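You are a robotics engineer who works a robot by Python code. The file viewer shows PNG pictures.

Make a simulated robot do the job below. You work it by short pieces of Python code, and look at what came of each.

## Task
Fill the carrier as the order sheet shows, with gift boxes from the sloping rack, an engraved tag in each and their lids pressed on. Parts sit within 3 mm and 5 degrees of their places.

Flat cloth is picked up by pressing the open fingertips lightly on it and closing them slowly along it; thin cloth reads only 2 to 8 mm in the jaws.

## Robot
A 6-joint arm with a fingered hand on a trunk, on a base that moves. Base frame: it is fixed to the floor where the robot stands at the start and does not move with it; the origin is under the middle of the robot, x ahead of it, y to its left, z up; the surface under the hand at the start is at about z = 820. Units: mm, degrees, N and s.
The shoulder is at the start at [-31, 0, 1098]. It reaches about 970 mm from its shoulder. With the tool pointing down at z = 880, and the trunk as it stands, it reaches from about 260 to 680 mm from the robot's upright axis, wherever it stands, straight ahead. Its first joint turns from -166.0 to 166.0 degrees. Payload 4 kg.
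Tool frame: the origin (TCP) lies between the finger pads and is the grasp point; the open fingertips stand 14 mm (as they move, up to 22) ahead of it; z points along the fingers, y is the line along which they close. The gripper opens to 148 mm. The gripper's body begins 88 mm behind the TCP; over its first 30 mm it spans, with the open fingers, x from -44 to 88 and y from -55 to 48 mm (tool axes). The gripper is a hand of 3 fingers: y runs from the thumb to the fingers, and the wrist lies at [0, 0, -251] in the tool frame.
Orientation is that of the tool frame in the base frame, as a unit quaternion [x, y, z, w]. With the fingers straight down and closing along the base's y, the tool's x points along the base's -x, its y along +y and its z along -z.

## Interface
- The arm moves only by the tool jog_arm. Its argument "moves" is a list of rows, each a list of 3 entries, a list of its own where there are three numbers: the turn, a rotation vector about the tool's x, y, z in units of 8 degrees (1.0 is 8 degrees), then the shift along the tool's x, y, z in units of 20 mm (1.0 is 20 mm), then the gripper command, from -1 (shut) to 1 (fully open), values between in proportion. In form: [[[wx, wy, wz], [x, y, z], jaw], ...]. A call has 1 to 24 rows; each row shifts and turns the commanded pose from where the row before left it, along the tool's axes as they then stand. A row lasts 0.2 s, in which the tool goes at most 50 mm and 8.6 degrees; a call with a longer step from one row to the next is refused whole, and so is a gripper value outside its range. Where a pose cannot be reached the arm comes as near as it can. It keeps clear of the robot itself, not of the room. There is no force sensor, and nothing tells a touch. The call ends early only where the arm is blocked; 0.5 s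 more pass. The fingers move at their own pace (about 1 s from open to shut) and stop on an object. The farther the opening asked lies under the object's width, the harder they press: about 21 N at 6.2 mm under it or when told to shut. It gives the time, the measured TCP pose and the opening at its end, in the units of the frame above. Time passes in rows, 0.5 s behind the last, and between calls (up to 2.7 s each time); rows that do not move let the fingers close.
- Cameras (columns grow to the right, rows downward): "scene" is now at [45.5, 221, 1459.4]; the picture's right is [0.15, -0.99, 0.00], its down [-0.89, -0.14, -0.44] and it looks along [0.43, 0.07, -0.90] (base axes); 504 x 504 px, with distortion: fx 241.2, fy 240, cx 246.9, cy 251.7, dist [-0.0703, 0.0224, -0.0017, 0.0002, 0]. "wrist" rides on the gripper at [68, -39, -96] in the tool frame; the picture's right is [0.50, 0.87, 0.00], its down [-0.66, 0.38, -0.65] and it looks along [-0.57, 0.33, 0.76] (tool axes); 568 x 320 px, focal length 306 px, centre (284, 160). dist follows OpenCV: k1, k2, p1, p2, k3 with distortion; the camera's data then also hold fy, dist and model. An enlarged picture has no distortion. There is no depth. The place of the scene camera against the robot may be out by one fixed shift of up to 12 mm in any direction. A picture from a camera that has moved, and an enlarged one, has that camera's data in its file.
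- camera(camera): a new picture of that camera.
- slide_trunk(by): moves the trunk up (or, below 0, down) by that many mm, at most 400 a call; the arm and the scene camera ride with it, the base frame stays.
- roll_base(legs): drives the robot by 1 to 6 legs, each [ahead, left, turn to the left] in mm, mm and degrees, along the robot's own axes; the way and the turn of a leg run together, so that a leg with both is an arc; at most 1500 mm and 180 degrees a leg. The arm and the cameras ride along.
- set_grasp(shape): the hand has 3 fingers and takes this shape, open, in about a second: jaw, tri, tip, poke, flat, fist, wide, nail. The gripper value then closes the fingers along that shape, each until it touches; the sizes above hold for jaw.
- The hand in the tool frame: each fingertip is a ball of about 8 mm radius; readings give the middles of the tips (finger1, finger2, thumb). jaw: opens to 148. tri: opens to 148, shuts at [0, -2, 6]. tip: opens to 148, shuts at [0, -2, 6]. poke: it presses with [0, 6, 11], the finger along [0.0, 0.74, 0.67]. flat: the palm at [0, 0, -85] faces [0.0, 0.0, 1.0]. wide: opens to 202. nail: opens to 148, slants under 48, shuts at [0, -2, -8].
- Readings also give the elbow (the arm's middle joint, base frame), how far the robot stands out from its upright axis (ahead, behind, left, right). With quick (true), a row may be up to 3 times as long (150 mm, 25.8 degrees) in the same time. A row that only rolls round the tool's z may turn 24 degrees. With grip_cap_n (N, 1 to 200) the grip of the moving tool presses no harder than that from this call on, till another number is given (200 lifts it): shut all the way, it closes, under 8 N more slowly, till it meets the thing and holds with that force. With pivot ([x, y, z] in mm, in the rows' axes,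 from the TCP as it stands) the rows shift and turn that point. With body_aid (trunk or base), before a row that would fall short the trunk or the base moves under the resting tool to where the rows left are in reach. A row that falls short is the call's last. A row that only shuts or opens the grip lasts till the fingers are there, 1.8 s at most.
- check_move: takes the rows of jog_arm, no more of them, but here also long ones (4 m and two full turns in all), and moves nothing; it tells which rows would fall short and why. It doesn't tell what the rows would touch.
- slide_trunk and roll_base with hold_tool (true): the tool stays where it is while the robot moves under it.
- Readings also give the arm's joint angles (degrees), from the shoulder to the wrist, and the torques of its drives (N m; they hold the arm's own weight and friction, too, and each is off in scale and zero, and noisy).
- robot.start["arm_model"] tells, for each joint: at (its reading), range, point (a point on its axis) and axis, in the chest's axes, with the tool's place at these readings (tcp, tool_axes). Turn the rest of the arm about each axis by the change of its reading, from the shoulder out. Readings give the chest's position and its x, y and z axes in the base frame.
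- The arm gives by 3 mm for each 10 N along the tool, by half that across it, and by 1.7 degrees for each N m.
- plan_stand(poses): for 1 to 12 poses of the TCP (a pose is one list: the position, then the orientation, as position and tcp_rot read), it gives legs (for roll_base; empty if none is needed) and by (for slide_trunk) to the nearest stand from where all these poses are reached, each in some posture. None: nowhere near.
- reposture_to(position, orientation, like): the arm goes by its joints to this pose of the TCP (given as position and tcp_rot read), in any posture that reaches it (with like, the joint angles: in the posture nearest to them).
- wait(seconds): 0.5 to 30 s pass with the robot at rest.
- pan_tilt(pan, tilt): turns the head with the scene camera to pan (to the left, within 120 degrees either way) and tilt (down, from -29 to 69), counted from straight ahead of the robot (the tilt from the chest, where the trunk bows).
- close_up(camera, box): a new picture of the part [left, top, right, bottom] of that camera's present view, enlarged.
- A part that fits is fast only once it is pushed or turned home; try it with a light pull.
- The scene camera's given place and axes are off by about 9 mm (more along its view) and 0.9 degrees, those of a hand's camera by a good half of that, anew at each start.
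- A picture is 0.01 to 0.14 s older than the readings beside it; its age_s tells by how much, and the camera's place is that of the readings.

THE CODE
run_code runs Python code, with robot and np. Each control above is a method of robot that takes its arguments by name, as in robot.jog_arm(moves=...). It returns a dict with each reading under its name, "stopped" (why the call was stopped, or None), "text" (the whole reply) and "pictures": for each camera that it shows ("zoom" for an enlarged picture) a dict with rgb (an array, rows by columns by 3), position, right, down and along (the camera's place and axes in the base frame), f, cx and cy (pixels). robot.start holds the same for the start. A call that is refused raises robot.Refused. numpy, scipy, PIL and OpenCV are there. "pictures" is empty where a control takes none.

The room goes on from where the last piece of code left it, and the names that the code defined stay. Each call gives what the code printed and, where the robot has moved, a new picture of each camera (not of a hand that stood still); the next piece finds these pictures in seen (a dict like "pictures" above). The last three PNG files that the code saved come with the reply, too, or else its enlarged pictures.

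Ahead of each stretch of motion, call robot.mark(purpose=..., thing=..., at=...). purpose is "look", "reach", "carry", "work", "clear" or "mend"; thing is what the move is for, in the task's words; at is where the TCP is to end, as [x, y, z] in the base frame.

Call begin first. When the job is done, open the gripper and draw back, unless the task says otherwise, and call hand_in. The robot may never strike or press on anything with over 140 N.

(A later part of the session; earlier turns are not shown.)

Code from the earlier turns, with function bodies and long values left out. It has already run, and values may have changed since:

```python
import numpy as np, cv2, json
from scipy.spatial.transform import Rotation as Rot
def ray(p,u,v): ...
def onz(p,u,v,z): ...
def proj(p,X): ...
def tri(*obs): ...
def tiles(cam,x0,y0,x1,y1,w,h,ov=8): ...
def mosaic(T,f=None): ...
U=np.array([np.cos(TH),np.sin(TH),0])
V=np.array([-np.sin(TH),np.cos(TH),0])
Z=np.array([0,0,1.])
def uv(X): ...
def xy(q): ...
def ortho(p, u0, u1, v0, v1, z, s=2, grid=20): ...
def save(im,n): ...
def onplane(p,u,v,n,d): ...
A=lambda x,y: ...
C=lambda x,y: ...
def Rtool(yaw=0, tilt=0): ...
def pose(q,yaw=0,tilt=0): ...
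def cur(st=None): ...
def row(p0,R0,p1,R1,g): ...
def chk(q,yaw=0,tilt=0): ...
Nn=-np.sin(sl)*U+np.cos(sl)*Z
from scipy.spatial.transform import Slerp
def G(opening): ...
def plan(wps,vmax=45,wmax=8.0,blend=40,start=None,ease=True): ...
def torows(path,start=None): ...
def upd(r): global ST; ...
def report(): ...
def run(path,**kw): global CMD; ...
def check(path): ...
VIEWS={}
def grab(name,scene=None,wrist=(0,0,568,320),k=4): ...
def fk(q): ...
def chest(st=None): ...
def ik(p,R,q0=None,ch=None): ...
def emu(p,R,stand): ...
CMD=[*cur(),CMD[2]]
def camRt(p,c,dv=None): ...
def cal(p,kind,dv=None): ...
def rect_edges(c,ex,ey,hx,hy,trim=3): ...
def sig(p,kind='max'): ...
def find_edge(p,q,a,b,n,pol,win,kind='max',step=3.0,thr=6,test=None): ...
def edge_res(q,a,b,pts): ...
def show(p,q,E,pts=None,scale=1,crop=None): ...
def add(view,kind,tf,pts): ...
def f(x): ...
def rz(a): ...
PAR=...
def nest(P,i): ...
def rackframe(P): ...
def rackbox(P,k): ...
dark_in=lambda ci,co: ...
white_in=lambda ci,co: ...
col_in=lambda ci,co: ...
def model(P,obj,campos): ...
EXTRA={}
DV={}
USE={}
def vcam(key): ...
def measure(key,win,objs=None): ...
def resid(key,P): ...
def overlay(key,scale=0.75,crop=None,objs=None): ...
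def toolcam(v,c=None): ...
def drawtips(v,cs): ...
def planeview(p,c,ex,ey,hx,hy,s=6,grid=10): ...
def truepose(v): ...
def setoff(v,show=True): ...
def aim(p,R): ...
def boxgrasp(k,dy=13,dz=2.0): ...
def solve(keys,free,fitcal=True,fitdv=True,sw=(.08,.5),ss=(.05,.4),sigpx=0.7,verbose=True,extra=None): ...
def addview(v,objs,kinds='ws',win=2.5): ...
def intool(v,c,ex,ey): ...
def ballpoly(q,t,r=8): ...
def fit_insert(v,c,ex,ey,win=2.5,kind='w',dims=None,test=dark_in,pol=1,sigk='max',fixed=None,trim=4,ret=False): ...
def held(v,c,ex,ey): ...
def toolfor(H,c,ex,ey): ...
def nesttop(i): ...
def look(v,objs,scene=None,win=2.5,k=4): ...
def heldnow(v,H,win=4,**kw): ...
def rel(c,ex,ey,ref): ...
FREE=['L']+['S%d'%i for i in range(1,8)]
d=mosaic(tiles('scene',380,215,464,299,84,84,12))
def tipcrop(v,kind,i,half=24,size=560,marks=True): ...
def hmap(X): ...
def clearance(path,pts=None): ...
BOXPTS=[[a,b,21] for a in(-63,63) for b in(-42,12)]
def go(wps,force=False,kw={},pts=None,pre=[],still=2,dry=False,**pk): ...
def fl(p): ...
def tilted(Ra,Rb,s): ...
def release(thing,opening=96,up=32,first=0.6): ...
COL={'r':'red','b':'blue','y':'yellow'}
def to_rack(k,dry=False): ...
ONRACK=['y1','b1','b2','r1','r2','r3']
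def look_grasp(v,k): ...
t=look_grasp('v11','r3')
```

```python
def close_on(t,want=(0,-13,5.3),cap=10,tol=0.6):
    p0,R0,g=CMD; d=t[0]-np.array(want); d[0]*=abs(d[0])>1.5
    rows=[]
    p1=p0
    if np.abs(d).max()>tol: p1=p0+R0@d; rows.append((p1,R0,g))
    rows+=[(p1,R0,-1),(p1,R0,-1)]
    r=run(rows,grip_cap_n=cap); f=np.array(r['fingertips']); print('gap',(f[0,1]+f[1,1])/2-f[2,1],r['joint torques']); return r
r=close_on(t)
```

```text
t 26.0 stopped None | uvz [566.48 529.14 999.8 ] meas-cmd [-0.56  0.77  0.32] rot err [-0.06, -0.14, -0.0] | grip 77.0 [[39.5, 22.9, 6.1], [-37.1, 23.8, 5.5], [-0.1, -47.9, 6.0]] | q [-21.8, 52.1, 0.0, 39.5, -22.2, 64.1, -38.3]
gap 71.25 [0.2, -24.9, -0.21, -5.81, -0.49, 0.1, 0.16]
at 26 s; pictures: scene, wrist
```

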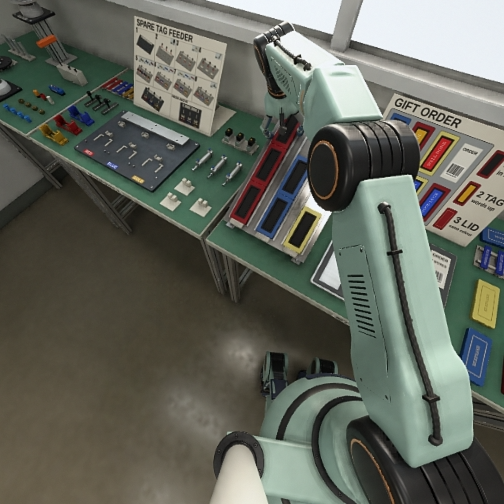

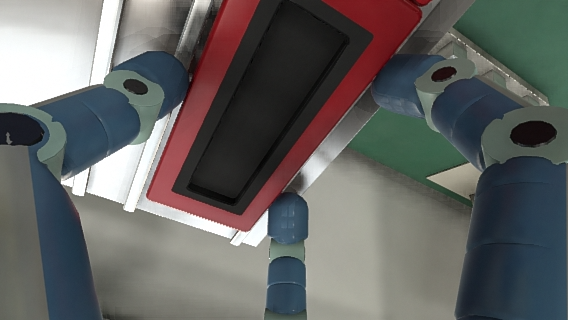

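```python
H0=(np.array([0.,-14.6,5.0]),np.diag([-1.,1,-1]))
def carry_box(k,i,H=H0,hover=20):
    p,R=toolfor(H,*nesttop(i)); p0,R0,_=CMD; q0=uv(p0); q=uv(p)
    robot.mark(purpose='carry',thing=COL[k[0]]+' gift box',at=fl(p))
    a=p0+50*Nn; um=min(uv(a)[0],(uv(a)[0]+q[0])/2+20); vm=max(q[1]+15,235)
    mid=xy([um,vm,max(944+(um-452.5)*0.445+62,q[2]+70)])
    wps=[(p0+8*Nn,R0,-1,8),(a,R0,-1,25),(mid,tilted(R0,R,.5),-1,42)]
    if np.linalg.norm((mid-p)[:2])>60: wps.append((p+70*Z,R,-1,42))
    wps.append((p+hover*Z,R,-1,24))
    return go(wps,blend=35,pts=BOXPTS,still=2)
def look_hover(v,i,objs,H=H0,scene=(300,190,470,350)):
    look(v,objs,scene=scene,win=3)
    c,ex,ey=heldnow(v,H,win=6); print('box - nest',rel(c,ex,ey,nesttop(i)))
    try:
        cs,exs,eys=fit_insert(v,c,ex,ey,kind='s',fixed=[20,20,.01,.01,.01,10]); print('scene - wrist',uv(cs-c))
    except Exception as e: print(e)
    return held(v,c,ex,ey)
grab('t',k=2); DV[('t','w')]=np.zeros(6); heldnow('t',H0,win=5)
r=carry_box('r3',7)
EMPTY=[1,2,4,5,6,7]
H=look_hover('v12',7,['N%d'%i for i in EMPTY]+FREE)
save(cv2.resize(VIEWS['v12']['w']['rgb'],None,fx=.4,fy=.4,interpolation=cv2.INTER_AREA),'a.png')
```

```text
fit [ 0.76  2.   -0.43 -0.04  0.22 -0.05] n [13, 6, 40, 43] med res 0.03
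in tool (array([ -0.76, -12.6 ,   5.43]), array([0.04, 0.22, 0.05]))
rows 22 clear [-14, -1, 23, 35, 33, 32, 30, 29, 28, 26, 123, 116, 106, 97, 88, 78, 69, 60, 48, 29, 9, 0]
t 30.9 stopped None | uvz [316.29 -43.35 866.7 ] meas-cmd [-0.38 -0.25 -1.39] rot err [-0.11, 0.02, 0.12] | grip 65.2 [[24.8, 18.1, 4.0], [-24.4, 17.9, 4.0], [0.2, -46.3, 5.8]] | q [38.5, 17.7, 0.0, 132.7, 14.0, 23.3, -117.4]

('v12', 'w') 28 rms 0.54 med 0.34 [-0.1   0.03  0.14  1.04  0.11 -0.37]
('v12', 's') 91 rms 0.13 med 0.09 [-0.01 -0.02 -0.01  0.02  0.17 -0.07]
true-cmd [-0.75  0.5  -0.54] [ 0.16  0.01 -0.08]
fit [ 1.58  0.94 -0.75 -0.12  0.11 -0.6 ] n [13, 7, 31, 35] med res 0.06
in tool (array([ -1.58, -13.66,   5.75]), array([0.12, 0.11, 0.6 ]))
box - nest (array([ 0.81,  1.45, 18.67]), array([ 0.04,  0.12, -0.67]))
fit [ 0.14 -0.1   0.    0.   -0.   -0.18] n [4, 10, 0, 8] med res 0.08
scene - wrist [ 0.14 -0.1  -0.  ]
at 31 s; pictures: scene, wrist, a.png
```

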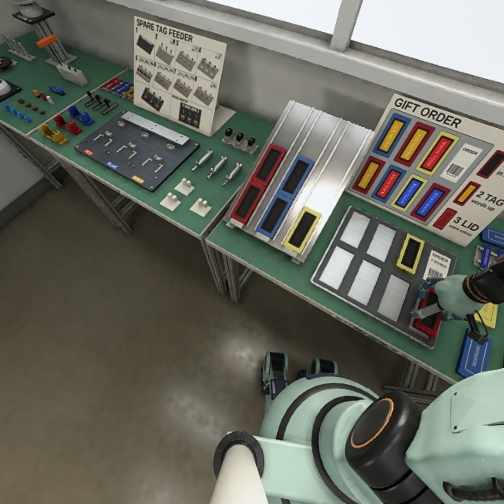

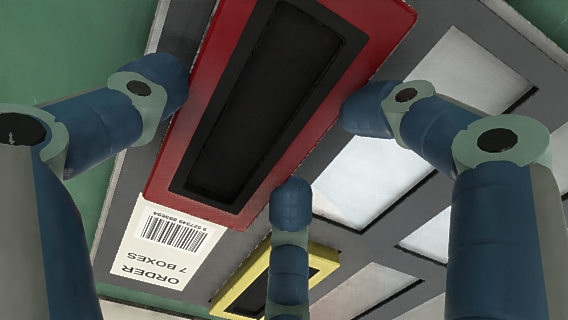

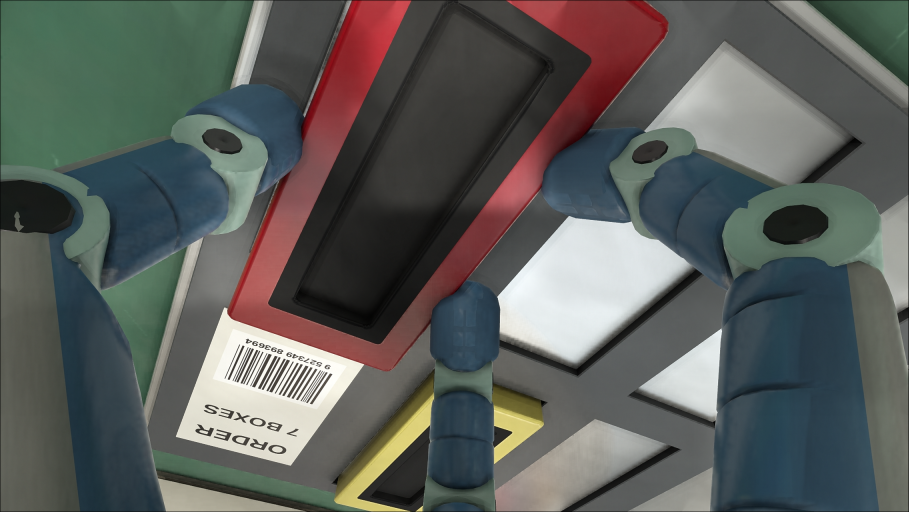

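```python
def lower_box(i,H,v,objs):
    p,R=aim(*toolfor(H,*nesttop(i)))
    go([(p+10*Z,R,-1,9),(p-0.4*Z,R,-1,7)],blend=4,still=3,pts=BOXPTS)
    look(v,objs); c,ex,ey=heldnow(v,H); e=rel(c,ex,ey,nesttop(i)); print('box - nest',e); return e
e=lower_box(7,H,'v13',['N%d'%i for i in EMPTY if i!=7]+FREE)
# the yellow box in nest 3, as seen by the scene camera
c,ex,ey=fit_insert('v12',*nesttop(3),kind='s',fixed=[20,20,20,.01,.01,10]); print('nest 3',rel(c,ex,ey,nesttop(3)))
save(np.zeros((8,8,3),np.uint8),'a.png')
```

```text
rows 4 clear [-4, -11, -17, -20]
t 32.4 stopped None | uvz [315.78 -45.5  850.1 ] meas-cmd [ 0.11 -0.95  1.09] rot err [0.04, 0.12, -0.22] | grip 65.3 [[24.8, 18.1, 4.0], [-24.4, 17.9, 4.0], [0.2, -46.3, 5.8]] | q [38.4, 20.6, 0.0, 132.8, 16.0, 20.3, -119.9]

('v13', 'w') 26 rms 0.61 med 0.25 [-0.12  0.07  0.13  2.07 -0.64 -0.27]
true-cmd [-0.13  0.36  0.09] [ 0.15  0.16 -0.24]
fit [ 0.01 -0.02 -0.01  0.01 -0.   -0.  ] n [13, 7, 37, 39] med res 0.05
in tool (array([ -1.59, -13.68,   5.76]), array([0.11, 0.1 , 0.6 ]))
box - nest (array([ 0.57, -0.17,  0.22]), array([ 0.  ,  0.15, -0.16]))
fit [ 1.    0.93 -1.35 -0.    0.   -0.  ] n [13, 13, 46, 46] med res 0.02
nest 3 (array([ 1.  ,  0.93, -1.35]), array([-0.,  0., -0.]))
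at 32 s; pictures: scene, wrist, a.png
```

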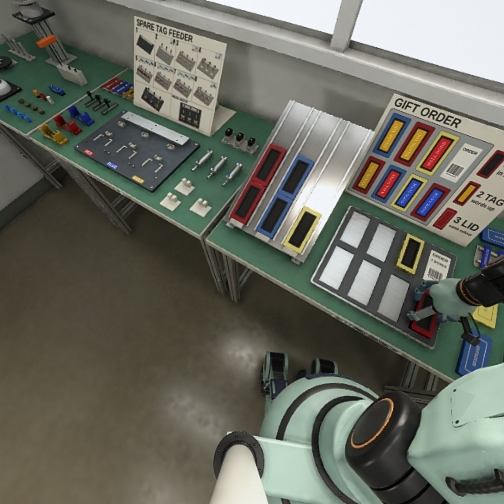

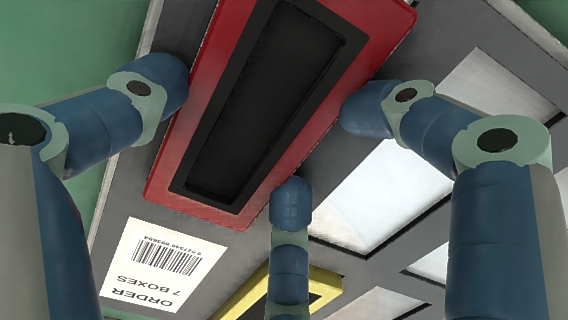

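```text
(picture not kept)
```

```python
def placed_obj(i):
    for k in('a','b','r','h'): PAR.setdefault('P%d%s'%(i,k),0.)
    def m(P,campos):
        c,ex,ey=nest(P,i); R=rz(P['P%dr'%i]); c=c+ex*P['P%da'%i]+ey*P['P%db'%i]+Z*(P['bh']+P['P%dh'%i])
        return [(*e,+1,dark_in) for e in rect_edges(c,R@ex,R@ey,P['il']/2,P['iw']/2,4)]
    EXTRA['P%d'%i]=m
PAR['bh']=11.5
for i in range(1,8): placed_obj(i)
ks=[('v12','s'),('v12','w'),('v13','w')]
for k in ks: USE[k]=USE[k]+['P3']; measure(k,3,['P3'])
solve(ks,['P3a','P3b','P3r','bh'],fitcal=False,sw=(.1,.9))
release('red gift box'); EMPTY.remove(7); ONRACK.remove('r3')
to_rack('y1')
t=look_grasp('v14','y1')
save(np.zeros((8,8,3),np.uint8),'a.png')
```

```text
P3a=1.08(0.24) P3b=0.87(0.09) P3r=-0.14(0.12) bh=10.54(0.11)
('v12', 's') 101 rms 0.13 med 0.09 [-0.01 -0.02 -0.01  0.02  0.17 -0.07]
('v12', 'w') 35 rms 0.46 med 0.24 [-0.12  0.02  0.15  1.07  0.03 -0.35]
('v13', 'w') 31 rms 0.50 med 0.21 [-0.16  0.06  0.15  2.17 -0.77 -0.2 ]
t 34.8 stopped None | uvz [316.6  -44.62 880.3 ] meas-cmd [ 0.94 -0.06 -0.71] rot err [0.14, -0.01, 0.37] | grip 98.7 [[49.4, 28.4, 5.8], [-49.6, 27.8, 6.1], [0.9, -56.2, 5.9]] | q [39.0, 15.6, 0.0, 132.8, 13.2, 25.2, -117.8]
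rows 14 clear [19, 26, 33, 41, 49, 56, 73, 37, 42, 38, 19, -1, -8, -12]
t 38.2 stopped None | uvz [333.25 347.9  897.4 ] meas-cmd [-0.98 -0.59  0.11] rot err [-0.22, -0.11, 0.2] | grip 98.7 [[49.4, 28.4, 5.8], [-49.6, 27.8, 6.1], [0.9, -56.2, 5.9]] | q [-26.2, 19.4, 0.0, 124.8, -63.5, 24.5, 17.1]

('v14', 'w') 39 rms 0.25 med 0.20 [-0.06 -0.   -0.01 -0.3   0.7  -0.15]
true-cmd [-0.77 -0.01 -0.69] [-0.12 -0.    0.17]
fit [ 0.01 -0.01 -0.    0.03  0.08 -0.01] n [13, 7, 46, 43] med res 0.02
box in tool (array([ -0.95, -12.99,   5.  ]), array([-0.07,  0.09,  0.22]))
at 38 s; pictures: scene, wrist, a.png
```

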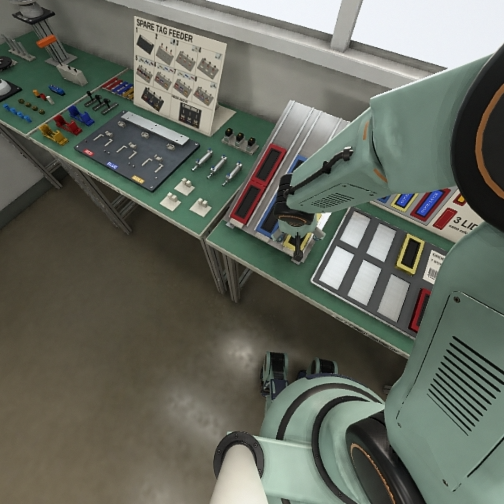

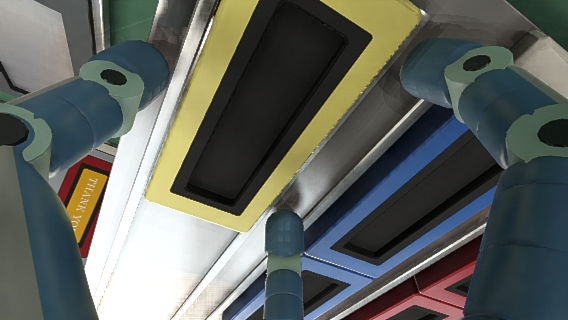

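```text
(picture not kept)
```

```python
BH=15.2
H0=(np.array([0.,-14.0,5.3]),np.diag([-1.,1,-1]))
r=close_on(t); f=np.array(r['fingertips']); assert (f[0,1]+f[1,1])/2-f[2,1]<73
r=carry_box('y1',6); ONRACK.remove('y1')
PLACED=['P3','P7']
for k in [('v14','w')]: pass
H=look_hover('v15',6,['N%d'%i for i in EMPTY]+FREE)
save(np.zeros((8,8,3),np.uint8),'a.png')
```

```text
t 39.7 stopped None | uvz [333.63 349.67 896.7 ] meas-cmd [-0.61  1.18 -0.59] rot err [-0.25, -0.13, 0.33] | grip 77.5 [[40.7, 23.9, 6.4], [-37.2, 24.2, 6.3], [0.0, -48.2, 5.6]] | q [-26.2, 19.3, 0.0, 124.7, -63.5, 24.5, 16.9]
gap 72.25 [0.21, -14.31, -0.19, -3.21, 0.04, 0.55, 0.12]
rows 14 clear [-13, 0, 24, 35, 30, 34, 60, 57, 54, 51, 45, 28, 8, -1]
t 43.1 stopped None | uvz [316.83  42.25 866.3 ] meas-cmd [-0.32 -0.52 -0.99] rot err [-0.19, -0.43, 0.34] | grip 66.5 [[28.4, 18.3, 4.4], [-24.7, 17.8, 4.9], [0.2, -47.6, 5.8]] | q [24.3, 15.5, 0.0, 135.0, 9.6, 21.2, -99.5]

('v15', 'w') 24 rms 0.28 med 0.21 [-0.09  0.02  0.06  1.5   0.63  0.5 ]
('v15', 's') 75 rms 0.15 med 0.09 [-0.01 -0.01 -0.01  0.02  0.18 -0.09]
true-cmd [0.11 0.92 0.19] [-0.07 -0.42  0.29]
fit [ 0.33  0.99 -0.51  0.27 -1.36 -0.43] n [13, 6, 42, 38] med res 0.03
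in tool (array([ -0.33, -13.61,   5.51]), array([-0.27, -1.36,  0.43]))
box - nest (array([ 0.55,  1.9 , 19.7 ]), array([ 0.21, -1.79, -0.13]))
fit [-0.07  0.23  0.   -0.   -0.   -0.09] n [0, 13, 22, 32] med res 0.03
scene - wrist [-0.07  0.23 -0.  ]
at 43 s; pictures: scene, wrist, a.png
```

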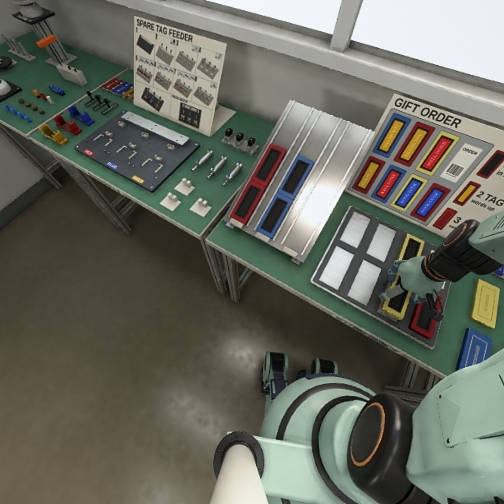

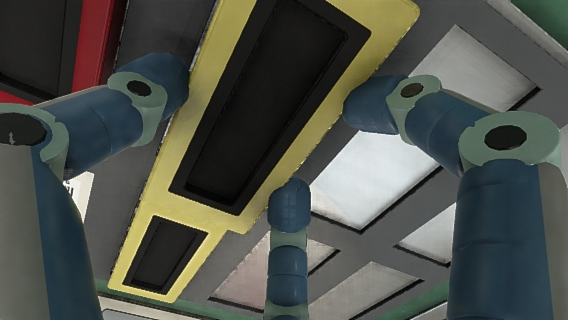

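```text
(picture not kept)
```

```python
EMPTY.remove(6)
e=lower_box(6,H,'v16',['N%d'%i for i in EMPTY]+FREE+['P3'])
save(np.zeros((8,8,3),np.uint8),'a.png')
```

```text
rows 4 clear [-6, -14, -20, -23]
t 44.6 stopped None | uvz [317.78  39.72 848.  ] meas-cmd [ 1.06 -1.17  0.84] rot err [-0.13, -0.23, 0.21] | grip 65.9 [[27.5, 18.3, 4.7], [-24.7, 17.8, 4.9], [0.2, -47.6, 5.8]] | q [24.3, 19.3, 0.0, 133.4, 9.0, 20.9, -99.1]

('v16', 'w') 25 rms 0.37 med 0.32 [-0.03 -0.    0.12  0.25 -0.63 -0.58]
true-cmd [0.55 0.55 1.54] [-0.1  -0.29  0.08]
fit [-0.17  0.1  -0.17 -0.42 -0.72  0.19] n [13, 5, 46, 42] med res 0.02
in tool (array([ -0.17, -13.51,   5.68]), array([ 0.15, -2.08,  0.25]))
box - nest (array([ 0.2 , -0.27,  0.79]), array([-0.45, -0.58, -0.02]))
at 45 s; pictures: scene, wrist, a.png
```

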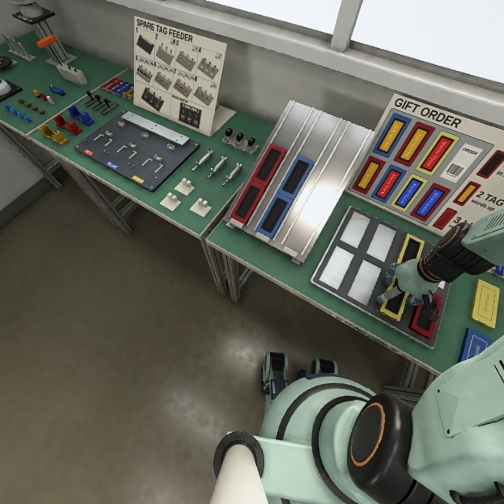

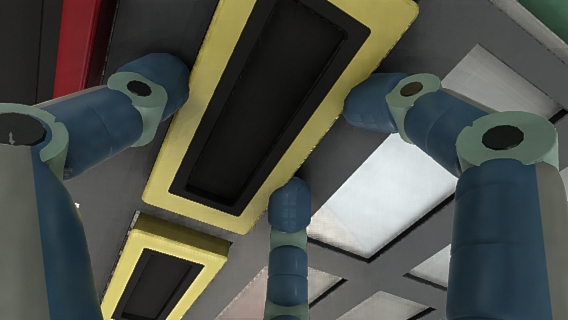

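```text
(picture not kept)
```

```python
release('yellow gift box',first=1.2)
to_rack('b2')
t=look_grasp('v17','b2')
save(np.zeros((8,8,3),np.uint8),'a.png')
```

```text
t 46.0 stopped None | uvz [316.08  42.82 878.9 ] meas-cmd [-0.65  1.92 -0.26] rot err [-0.0, -0.13, 0.2] | grip 97.3 [[48.6, 27.7, 6.1], [-49.2, 28.7, 6.4], [0.5, -55.9, 6.0]] | q [24.6, 14.4, 0.0, 133.4, 7.7, 26.0, -97.9]
rows 15 clear [23, 41, 60, 79, 98, 122, 53, 51, 50, 48, 38, 18, -1, -8, -12]
t 49.5 stopped None | uvz [449.98 437.43 947.6 ] meas-cmd [-0.48 -0.08 -1.22] rot err [-0.1, -0.13, 0.13] | grip 97.3 [[48.6, 27.7, 6.1], [-49.0, 27.8, 6.2], [0.5, -55.9, 6.0]] | q [-23.3, 29.1, 0.0, 93.2, -35.3, 37.5, -17.7]

('v17', 'w') 18 rms 0.14 med 0.06 [-0.04  0.02 -0.03 -0.57  0.38  0.56]
true-cmd [-0.44 -0.9   0.04] [-0.01 -0.19  0.09]
fit [-0.02 -0.01  0.06  0.05  0.06 -0.01] n [13, 7, 46, 43] med res 0.04
box in tool (array([ -0.33, -12.11,   5.44]), array([-0.02,  0.24,  0.09]))
at 50 s; pictures: scene, wrist, a.png
```

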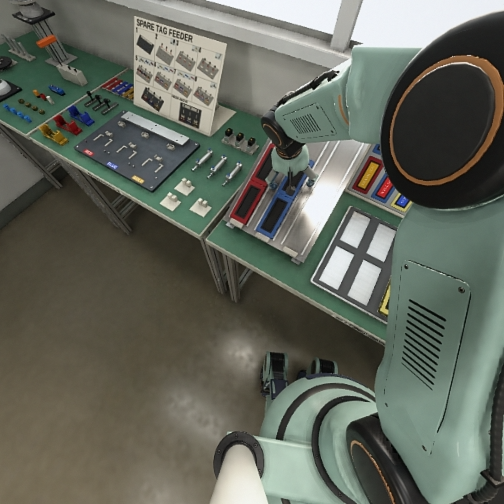

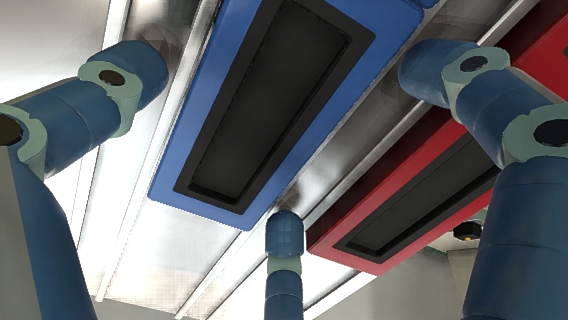

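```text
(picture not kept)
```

```python
def blank(): save(np.zeros((8,8,3),np.uint8),'a.png')
H0=(np.array([0.,-13.7,5.4]),np.diag([-1.,1,-1]))
def grip_and_carry(k,i,v,t):
    r=close_on(t,want=(0,-12.5,5.1),tol=1.0); f=np.array(r['fingertips']); assert (f[0,1]+f[1,1])/2-f[2,1]<73
    carry_box(k,i,H0); ONRACK.remove(k)
    return look_hover(v,i,['N%d'%j for j in EMPTY]+FREE+['P3'],H0)
H=grip_and_carry('b2',5,'v18',t); blank()
```

```text
t 51.2 stopped None | uvz [451.18 438.19 949.6 ] meas-cmd [0.72 0.68 0.78] rot err [-0.12, -0.15, 0.26] | grip 74.6 [[37.2, 23.8, 6.0], [-35.7, 23.6, 5.4], [-0.3, -46.5, 6.7]] | q [-23.4, 29.1, 0.0, 93.2, -35.3, 37.5, -17.8]
gap 70.2 [0.47, -19.31, 0.0, -5.06, -0.2, 0.53, 0.1]
rows 15 clear [-13, 0, 24, 35, 33, 31, 28, 32, 91, 78, 64, 49, 29, 9, -1]
t 54.9 stopped None | uvz [317.1  127.95 867.6 ] meas-cmd [-0.53  0.2  -0.09] rot err [-0.15, -0.21, 0.45] | grip 65.7 [[29.0, 20.4, 5.2], [-26.2, 18.3, 4.3], [-0.3, -46.5, 6.7]] | q [10.3, 15.9, 0.0, 132.9, 3.8, 22.4, -80.2]

('v18', 'w') 19 rms 0.35 med 0.24 [-0.05 -0.02  0.11  0.72  0.37  1.42]
('v18', 's') 62 rms 0.16 med 0.08 [-0.01 -0.01 -0.    0.02  0.18 -0.03]
true-cmd [ 0.38  0.64 -0.44] [-0.09 -0.21  0.24]
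fit [ 1.16  1.36 -0.53  0.24 -0.84 -1.51] n [0, 7, 31, 34] med res 0.02
in tool (array([ -1.16, -12.34,   5.93]), array([-0.24, -0.84,  1.51]))
box - nest (array([ 1.61,  2.01, 19.06]), array([ 0.16, -1.06, -1.26]))
fit [ 0.02  0.16 -0.    0.    0.   -0.03] n [0, 13, 0, 22] med res 0.01
scene - wrist [0.03 0.16 0.  ]
at 55 s; pictures: scene, wrist, a.png
```

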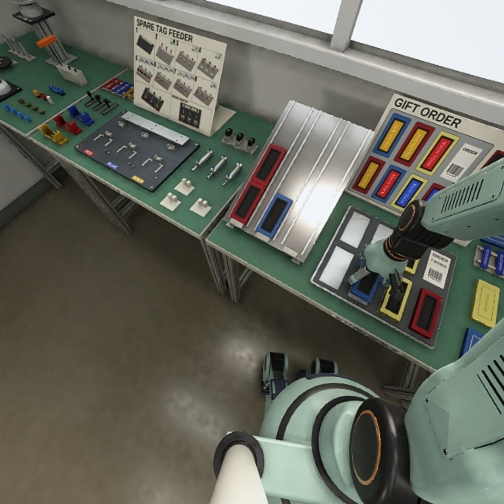

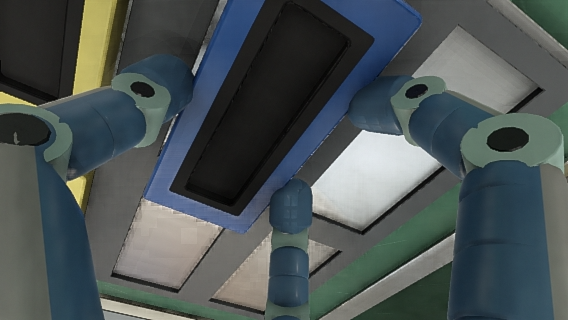

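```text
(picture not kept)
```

```python
dark_in=lambda ci,co: ci.max()<110 and ci.max()-ci.min()<26 and co.max()-co.min()>38 and co.max()>ci.max()+25
fit_insert.__defaults__=tuple(dark_in if callable(d) else d for d in fit_insert.__defaults__)
c,ex,ey=heldnow('v18',H); H=held('v18',c,ex,ey); print(rel(c,ex,ey,nesttop(5)))
BH=15.5
EMPTY.remove(5)
e=lower_box(5,H,'v19',['N%d'%i for i in EMPTY]+FREE+['P3']); blank()
```

```text
fit [ 0.    0.01 -0.1   0.21  0.05  0.01] n [13, 7, 36, 43] med res 0.05
in tool (array([ -1.16, -12.33,   6.03]), array([-0.45, -0.79,  1.5 ]))
(array([ 1.62,  2.02, 18.96]), array([ 0.37, -1.01, -1.25]))
rows 4 clear [-5, -12, -18, -21]
t 56.6 stopped None | uvz [318.05 124.79 848.  ] meas-cmd [ 2.21 -0.97 -0.58] rot err [-0.08, -0.12, 0.25] | grip 67.0 [[29.8, 20.1, 4.7], [-26.2, 18.3, 4.3], [-0.6, -47.3, 6.3]] | q [10.5, 19.0, 0.0, 132.5, 3.8, 20.8, -81.6]

('v19', 'w') 16 rms 0.35 med 0.23 [-0.04  0.01  0.11  0.56  0.97  0.71]
true-cmd [ 1.06 -0.02  0.43] [ 0.04 -0.12  0.1 ]
fit [-0.05 -0.13  0.12  0.13 -0.1  -0.02] n [13, 7, 38, 43] med res 0.05
in tool (array([ -1.11, -12.46,   5.91]), array([-0.58, -0.89,  1.52]))
box - nest (array([ 0.59, -0.78,  0.56]), array([ 0.26,  0.  , -0.16]))
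at 57 s; pictures: scene, wrist, a.png
```

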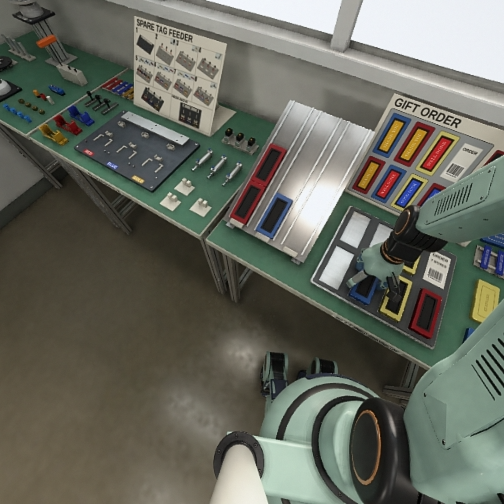

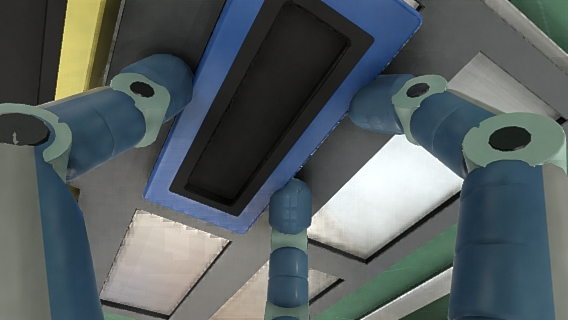

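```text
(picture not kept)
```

```python
release('blue gift box',first=1.0)
to_rack('r2')
t=look_grasp('v20','r2'); blank()
```

```text
t 58.9 stopped None | uvz [316.78 125.42 880.8 ] meas-cmd [ 0.94 -0.33  0.22] rot err [-0.08, -0.13, 0.12] | grip 97.2 [[47.7, 27.8, 6.3], [-47.9, 28.4, 6.2], [-0.4, -56.6, 6.0]] | q [10.6, 14.1, 0.0, 132.3, 3.4, 25.8, -81.1]
rows 15 clear [29, 53, 80, 115, 54, 53, 52, 50, 49, 48, 40, 21, 0, -8, -13]
t 62.4 stopped None | uvz [448.69 526.7  948.6 ] meas-cmd [-2.2  -0.53 -0.35] rot err [-0.09, -0.25, 0.01] | grip 97.2 [[47.7, 27.8, 6.3], [-47.9, 28.4, 6.2], [-0.4, -56.6, 6.0]] | q [-29.3, 38.8, 0.0, 75.5, -32.5, 47.0, -17.7]

('v20', 'w') 10 rms 0.10 med 0.08 [-0.01 -0.01 -0.03 -1.03 -0.11  0.  ]
true-cmd [-0.97 -1.39 -0.5 ] [ 0.01 -0.33  0.03]
fit [-0.01 -0.    0.02  0.    0.01 -0.02] n [13, 7, 46, 43] med res 0.05
box in tool (array([ -1.04, -11.61,   5.22]), array([0.02, 0.34, 0.04]))
at 62 s; pictures: scene, wrist, a.png
```

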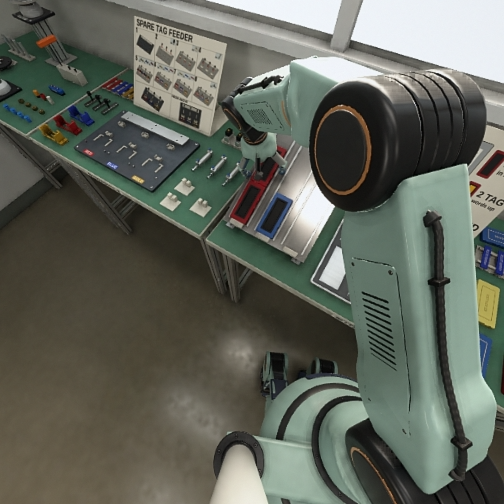

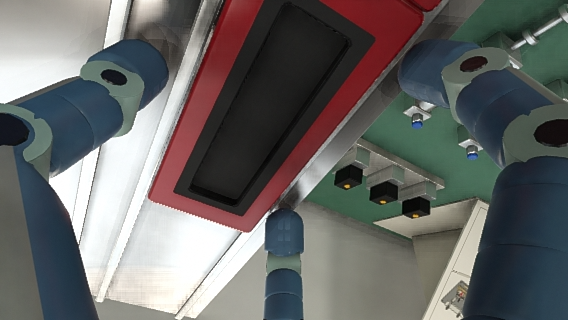

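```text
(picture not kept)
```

```python
H0=(np.array([-0.7,-13.0,5.6]),np.diag([-1.,1,-1]))
H=grip_and_carry('r2',2,'v21',t); blank()
```

```text
t 63.9 stopped None | uvz [448.98 526.6  949.  ] meas-cmd [-1.91 -0.63  0.05] rot err [-0.12, -0.27, 0.13] | grip 77.7 [[41.9, 25.8, 6.5], [-39.6, 26.5, 6.2], [0.1, -44.5, 5.8]] | q [-29.3, 38.8, 0.0, 75.4, -32.4, 47.1, -17.9]
gap 70.65 [-0.31, -21.25, -0.08, -5.53, -0.24, 0.28, 0.11]
rows 17 clear [-13, 0, 24, 36, 34, 32, 31, 29, 27, 32, 106, 90, 71, 51, 30, 9, 0]
t 68.0 stopped None | uvz [468.79 126.81 868.5 ] meas-cmd [0.08 0.62 0.31] rot err [-0.02, -0.11, 0.12] | grip 65.2 [[28.8, 22.4, 3.7], [-26.6, 21.9, 3.7], [-0.4, -43.8, 6.0]] | q [14.5, 29.9, 0.0, 103.5, 3.5, 38.0, -83.4]

('v21', 'w') 22 rms 0.29 med 0.25 [-0.11  0.04  0.06  0.48  0.36  0.2 ]
('v21', 's') 53 rms 0.17 med 0.08 [-0.01 -0.01 -0.    0.02  0.19 -0.06]
true-cmd [0.01 0.44 0.31] [ 0.03 -0.08  0.05]
fit [ 0.    2.86  0.13 -0.49 -0.73 -0.27] n [13, 8, 46, 43] med res 0.04
in tool (array([ -0.7 , -10.14,   5.47]), array([ 0.49, -0.73,  0.27]))
box - nest (array([ 0.03,  3.3 , 20.43]), array([-0.45, -0.82, -0.22]))
fit [-0.48  0.06  0.   -0.    0.   -0.16] n [0, 13, 18, 46] med res 0.06
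scene - wrist [-0.48  0.06 -0.01]
at 68 s; pictures: scene, wrist, a.png
```

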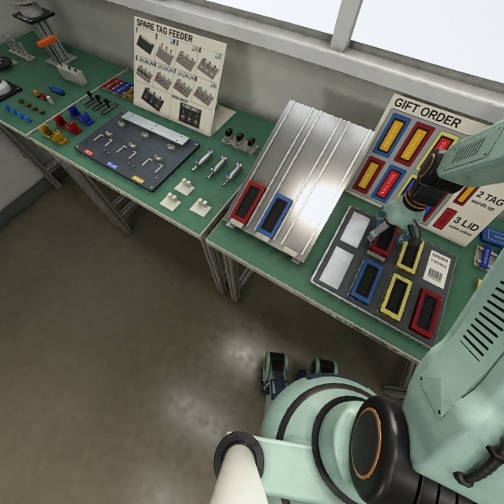

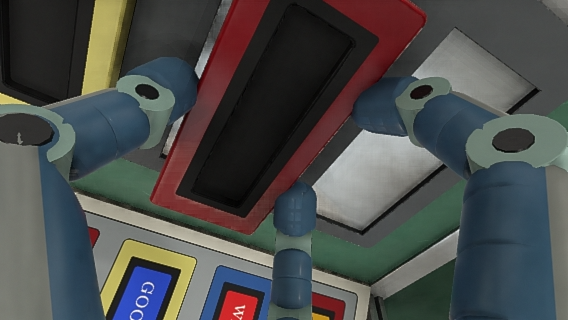

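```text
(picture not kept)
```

```python
EMPTY.remove(2)
e=lower_box(2,H,'v22',['N%d'%i for i in EMPTY]+FREE+['P3']); blank()
```

```text
rows 4 clear [-5, -13, -19, -22]
t 69.5 stopped None | uvz [468.67 123.27 850.  ] meas-cmd [-0.04  0.42  2.55] rot err [-0.14, -0.29, 0.12] | grip 65.1 [[28.8, 22.4, 3.7], [-26.6, 21.9, 3.7], [-0.4, -43.8, 6.0]] | q [15.1, 32.3, 0.0, 103.1, 4.5, 36.7, -85.2]

('v22', 'w') 8 rms 0.42 med 0.19 [ 0.02 -0.    0.04  0.06 -0.01 -1.22]
true-cmd [ 0.73 -0.41  1.84] [-0.11 -0.16  0.19]
fit [ 0.01  0.25  0.07 -0.17 -0.01  0.01] n [13, 8, 46, 44] med res 0.04
in tool (array([-0.71, -9.89,  5.4 ]), array([ 0.66, -0.74,  0.27]))
box - nest (array([ 0.76, -0.6 ,  1.23]), array([-0.31, -0.08,  0.14]))
at 70 s; pictures: scene, wrist, a.png
```

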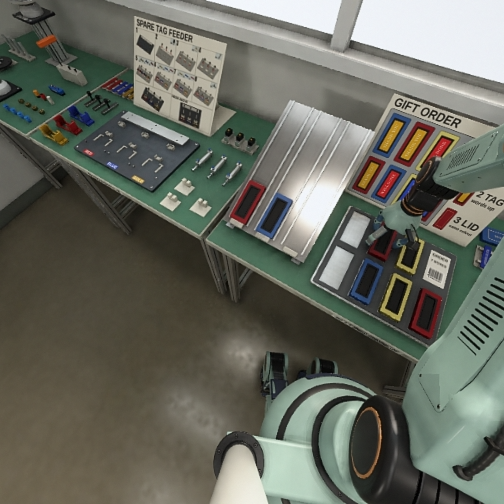

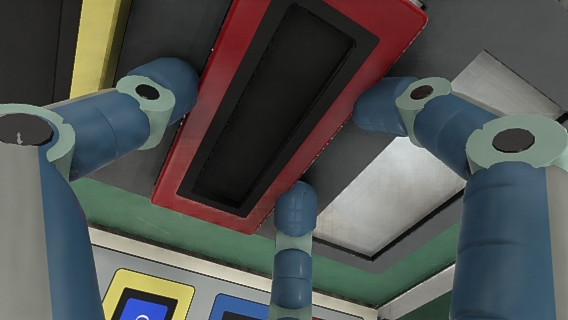

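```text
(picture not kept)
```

```python
def release(thing,opening=96,up=32,first=0.6,dy=0.):
    p0,R0,_=CMD; g=G(opening); s=R0[:,1]*dy
    robot.mark(purpose='clear',thing=thing,at=fl(p0+up*Z))
    return run([(p0+first*Z,R0,g),(p0+(first+0.6)*Z+0.6*s,R0,g),(p0+(first+3)*Z+s,R0,g),(p0+14*Z+s,R0,g),(p0+up*Z+s,R0,g)])
release('red gift box',first=1.2,dy=H[0][1]+13)
to_rack('b1')
t=look_grasp('v23','b1'); blank()
```

```text
t 70.9 stopped None | uvz [468.86 126.68 878.8 ] meas-cmd [ 0.15  0.98 -0.67] rot err [-0.01, -0.19, 0.12] | grip 95.9 [[47.5, 27.8, 5.9], [-48.5, 28.0, 6.5], [-0.2, -55.6, 6.4]] | q [14.9, 28.9, 0.0, 102.8, 4.5, 40.3, -84.8]
rows 14 clear [25, 44, 66, 96, 32, 36, 39, 42, 45, 37, 17, -1, -8, -12]
t 74.2 stopped None | uvz [333.86 436.85 896.9 ] meas-cmd [-0.85 -1.32 -0.54] rot err [-0.12, -0.27, 0.13] | grip 96.4 [[47.5, 27.8, 5.9], [-48.5, 28.0, 6.5], [-0.2, -55.6, 6.4]] | q [-33.4, 26.8, 0.0, 110.7, -52.5, 31.9, 10.9]

('v23', 'w') 18 rms 0.24 med 0.20 [-0.03  0.    0.06 -0.95 -0.96  0.75]
true-cmd [-0.24 -0.95 -0.62] [-0.12 -0.25  0.13]
fit [-0.03 -0.02  0.12  0.06  0.06  0.04] n [13, 7, 46, 43] med res 0.04
box in tool (array([ -0.39, -12.06,   4.72]), array([-0.12,  0.31,  0.13]))
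at 74 s; pictures: scene, wrist, a.png
```

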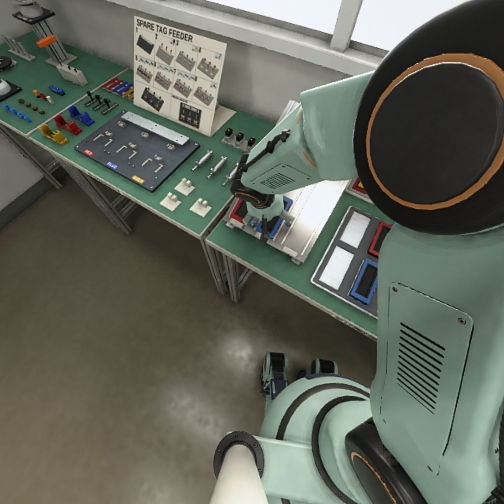

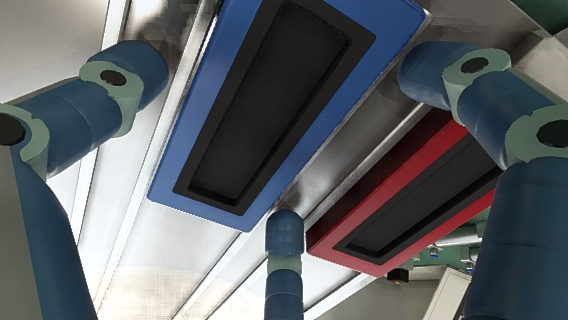

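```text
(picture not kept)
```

```python
H0=(np.array([-0.5,-12.5,5.4]),np.diag([-1.,1,-1]))
H=grip_and_carry('b1',1,'v24',t); blank()
```

```text
t 75.5 stopped None | uvz [333.8  437.29 897.3 ] meas-cmd [-0.92 -0.87 -0.14] rot err [-0.09, -0.27, 0.02] | grip 78.7 [[43.5, 25.3, 5.7], [-37.3, 25.3, 6.0], [0.2, -46.9, 6.1]] | q [-33.4, 26.8, 0.0, 110.7, -52.5, 31.9, 10.7]
gap 72.2 [-0.22, -16.84, -0.09, -4.02, 0.02, 0.53, 0.09]
rows 15 clear [-13, 0, 25, 35, 33, 30, 28, 32, 60, 56, 53, 47, 30, 10, -1]
t 79.4 stopped None | uvz [469.94 210.42 868.  ] meas-cmd [ 0.55 -1.14  0.01] rot err [0.0, 0.0, 0.23] | grip 0.1 [[7.6, 4.1, 7.3], [-6.2, 3.4, 7.3], [-0.2, -7.9, 6.1]] | q [5.3, 32.0, 0.0, 98.8, 1.4, 40.4, -72.7]

('v24', 'w') 13 rms 0.27 med 0.12 [-0.08  0.02  0.06 -0.63  0.51 -0.52]
('v24', 's') 56 rms 0.16 med 0.08 [-0.01 -0.01 -0.01 -0.    0.17 -0.02]
true-cmd [ 0.41 -0.64  0.1 ] [ 0.12 -0.08  0.17]
numpy/_core/fromnumeric.py:3860: RuntimeWarning: Mean of empty slice.
  return _methods._mean(a, axis=axis, dtype=dtype,
numpy/_core/_methods.py:144: RuntimeWarning: invalid value encountered in scalar divide
  ret = ret.dtype.type(ret / rcount)
fit [0. 0. 0. 0. 0. 0.] n [0, 0, 0, 0] med res nan
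in tool (array([ -0.5, -12.5,   5.4]), array([-0.,  0.,  0.]))
box - nest (array([ 0.46, -0.62, 20.08]), array([ 0.12, -0.08,  0.17]))
fit [0. 0. 0. 0. 0. 0.] n [0, 0, 0, 0] med res nan
scene - wrist [0. 0. 0.]
at 79 s; pictures: scene, wrist, a.png
```

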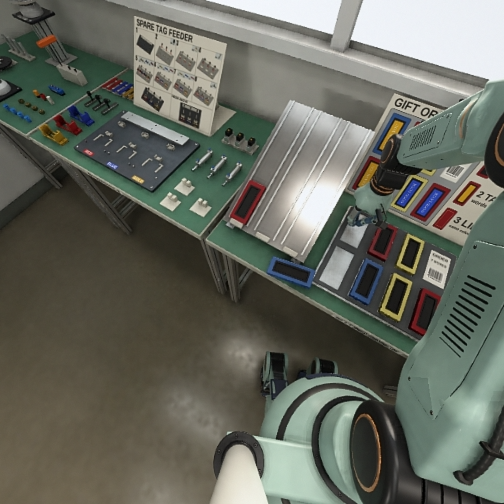

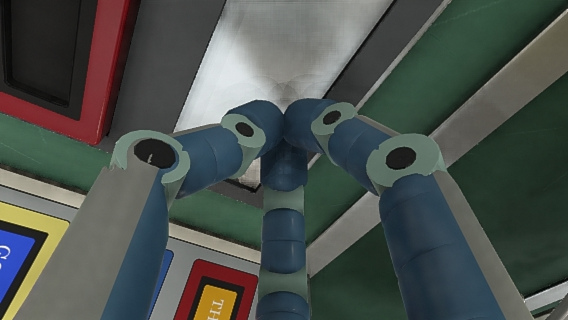

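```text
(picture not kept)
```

```python
d=mosaic(tiles('scene',200,170,400,340,84,84,12)); VIEWS['v24']['s']=d
q=vcam(('v24','s'))
save(d['rgb'],'a.png')
save(ortho(q,170,420,130,600,836,3,20),'b.png')
```

```text
at 79 s; pictures: a.png, b.png
```

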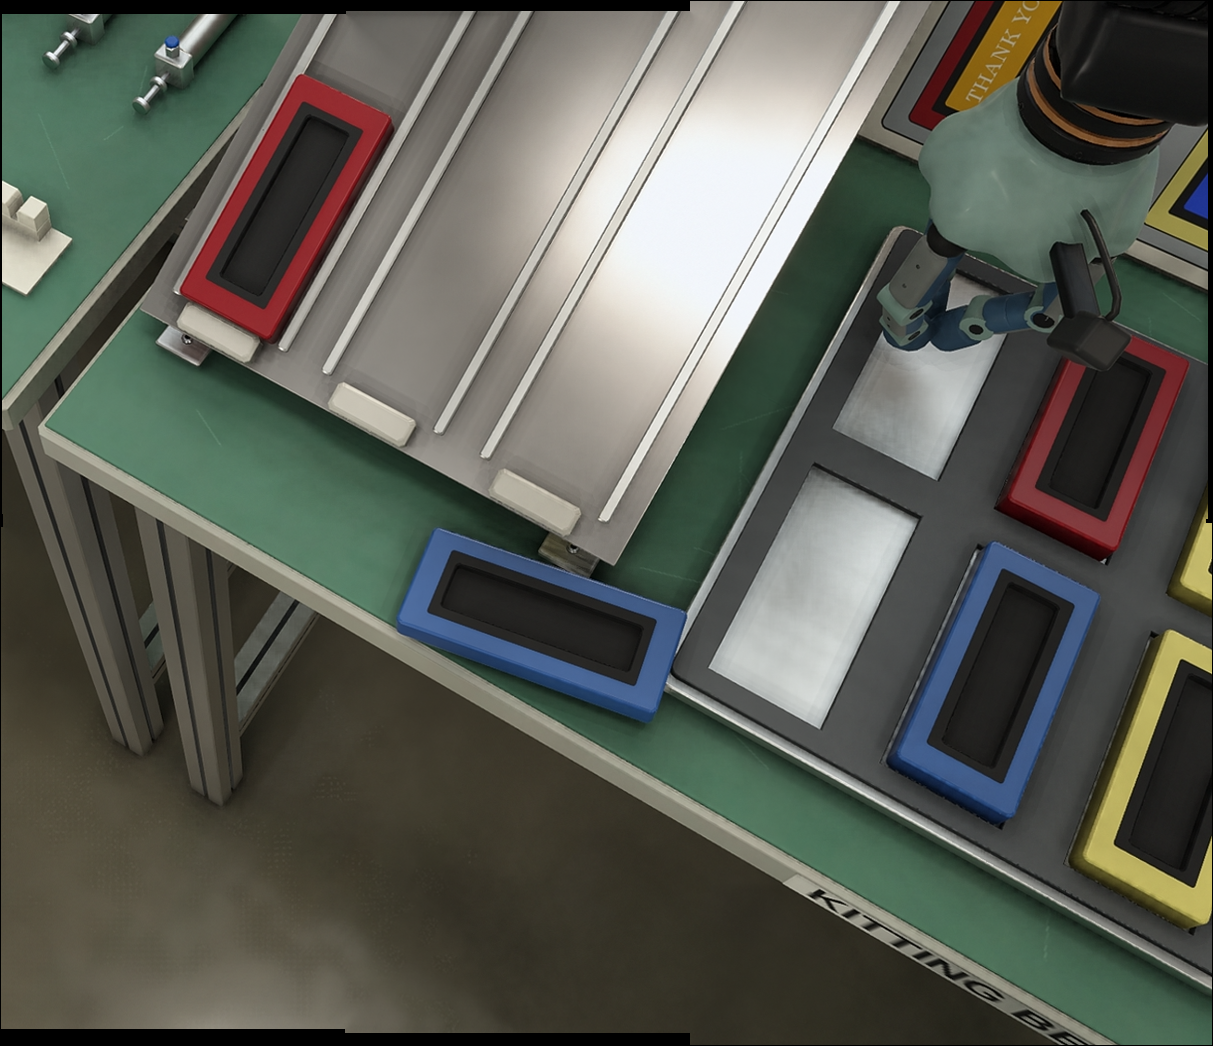

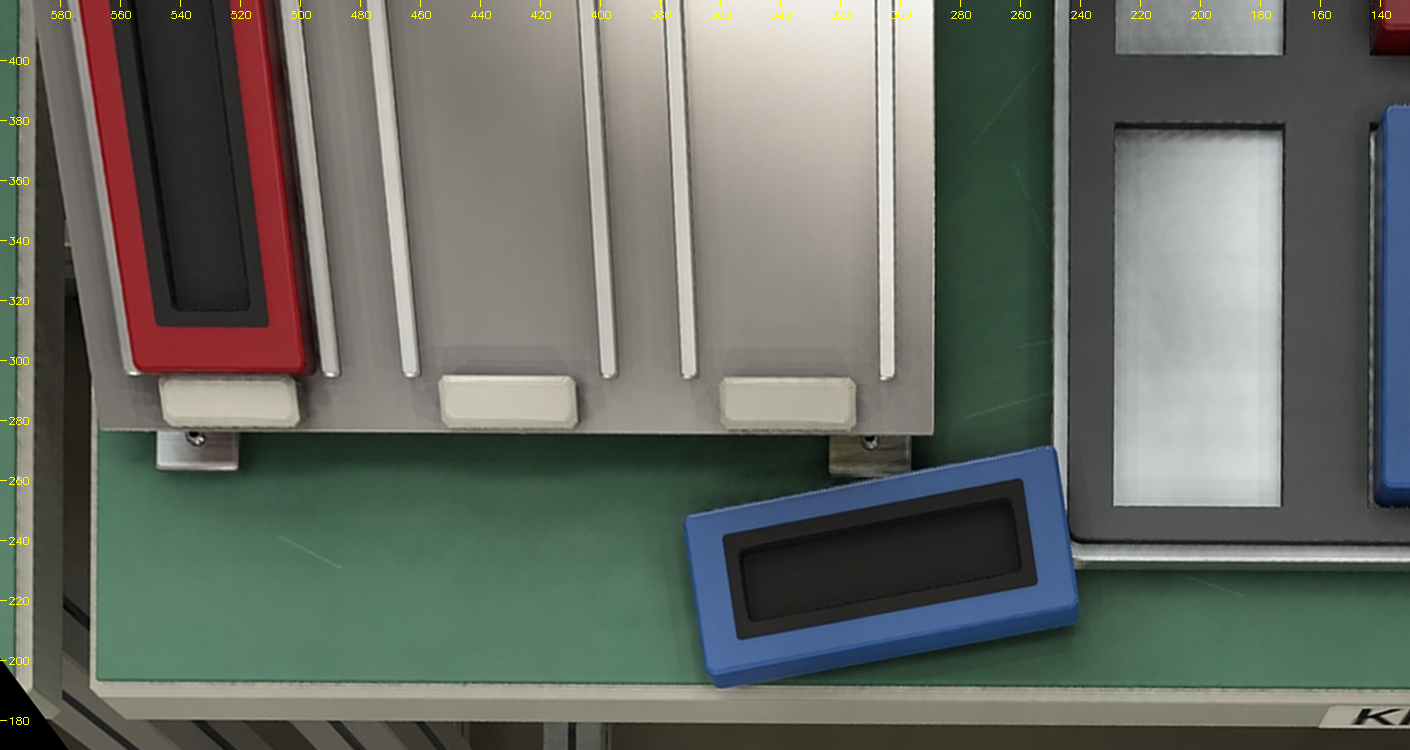

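```python
ex0=rz(-79)@U; ey0=rz(-79)@V
c,ex,ey=fit_insert('v24',xy([234,307.5,836]),ex0,ey0,kind='s',win=4)
print(uv(c),uv(ex),uv(ey),uv(np.cross(ex,ey)),np.degrees(np.arctan2(ex@V,ex@U)))
LB=(c,ex,ey)
q=vcam(('v24','s'))
print('table edge',uv(onz(q,400,622,820)),uv(onz(q,780,843,820)),'z by known edge? ')
S_,T_,N_=rackframe(PAR); dpl=(xy([452.5,430,PAR['rz0']])@N_)-15.2
print('rack lower edge',uv(onplane(q,616,565,N_,dpl)),uv(onplane(q,330,412,N_,dpl)))
print('bumper',[uv(onplane(q,*a,N_,dpl+8)) for a in[(490,492),(566,533),(581,512),(503,470)]])
print('carrier corner',uv(onz(q,668,680,827)),uv(onz(q,690,612,827)))
save(planeview(q,c,ex,ey,85,60,s=7),'a.png')
```

```text
fit [ 0.06 -1.91  3.18 -0.31 -4.93 -2.48] n [13, 13, 46, 46] med res 0.02
[232.14 307.07 839.18] [ 0.15 -0.99  0.09] [ 0.99  0.15 -0.  ] [-0.01  0.09  1.  ] -81.47715730801886
table edge [201.65 364.21 820.  ] [199.32 165.2  820.  ] z by known edge? 
rack lower edge [270.68 288.08 846.69] [270.72 446.09 846.59]
bumper [array([269.23, 356.13, 854.75]), array([269.06, 315.37, 854.7 ]), array([280.1 , 314.01, 859.6 ]), array([280.41, 355.79, 859.71])]
carrier corner [240.16 241.55 827.  ] [277.15 247.08 827.  ]
at 79 s; pictures: a.png
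```

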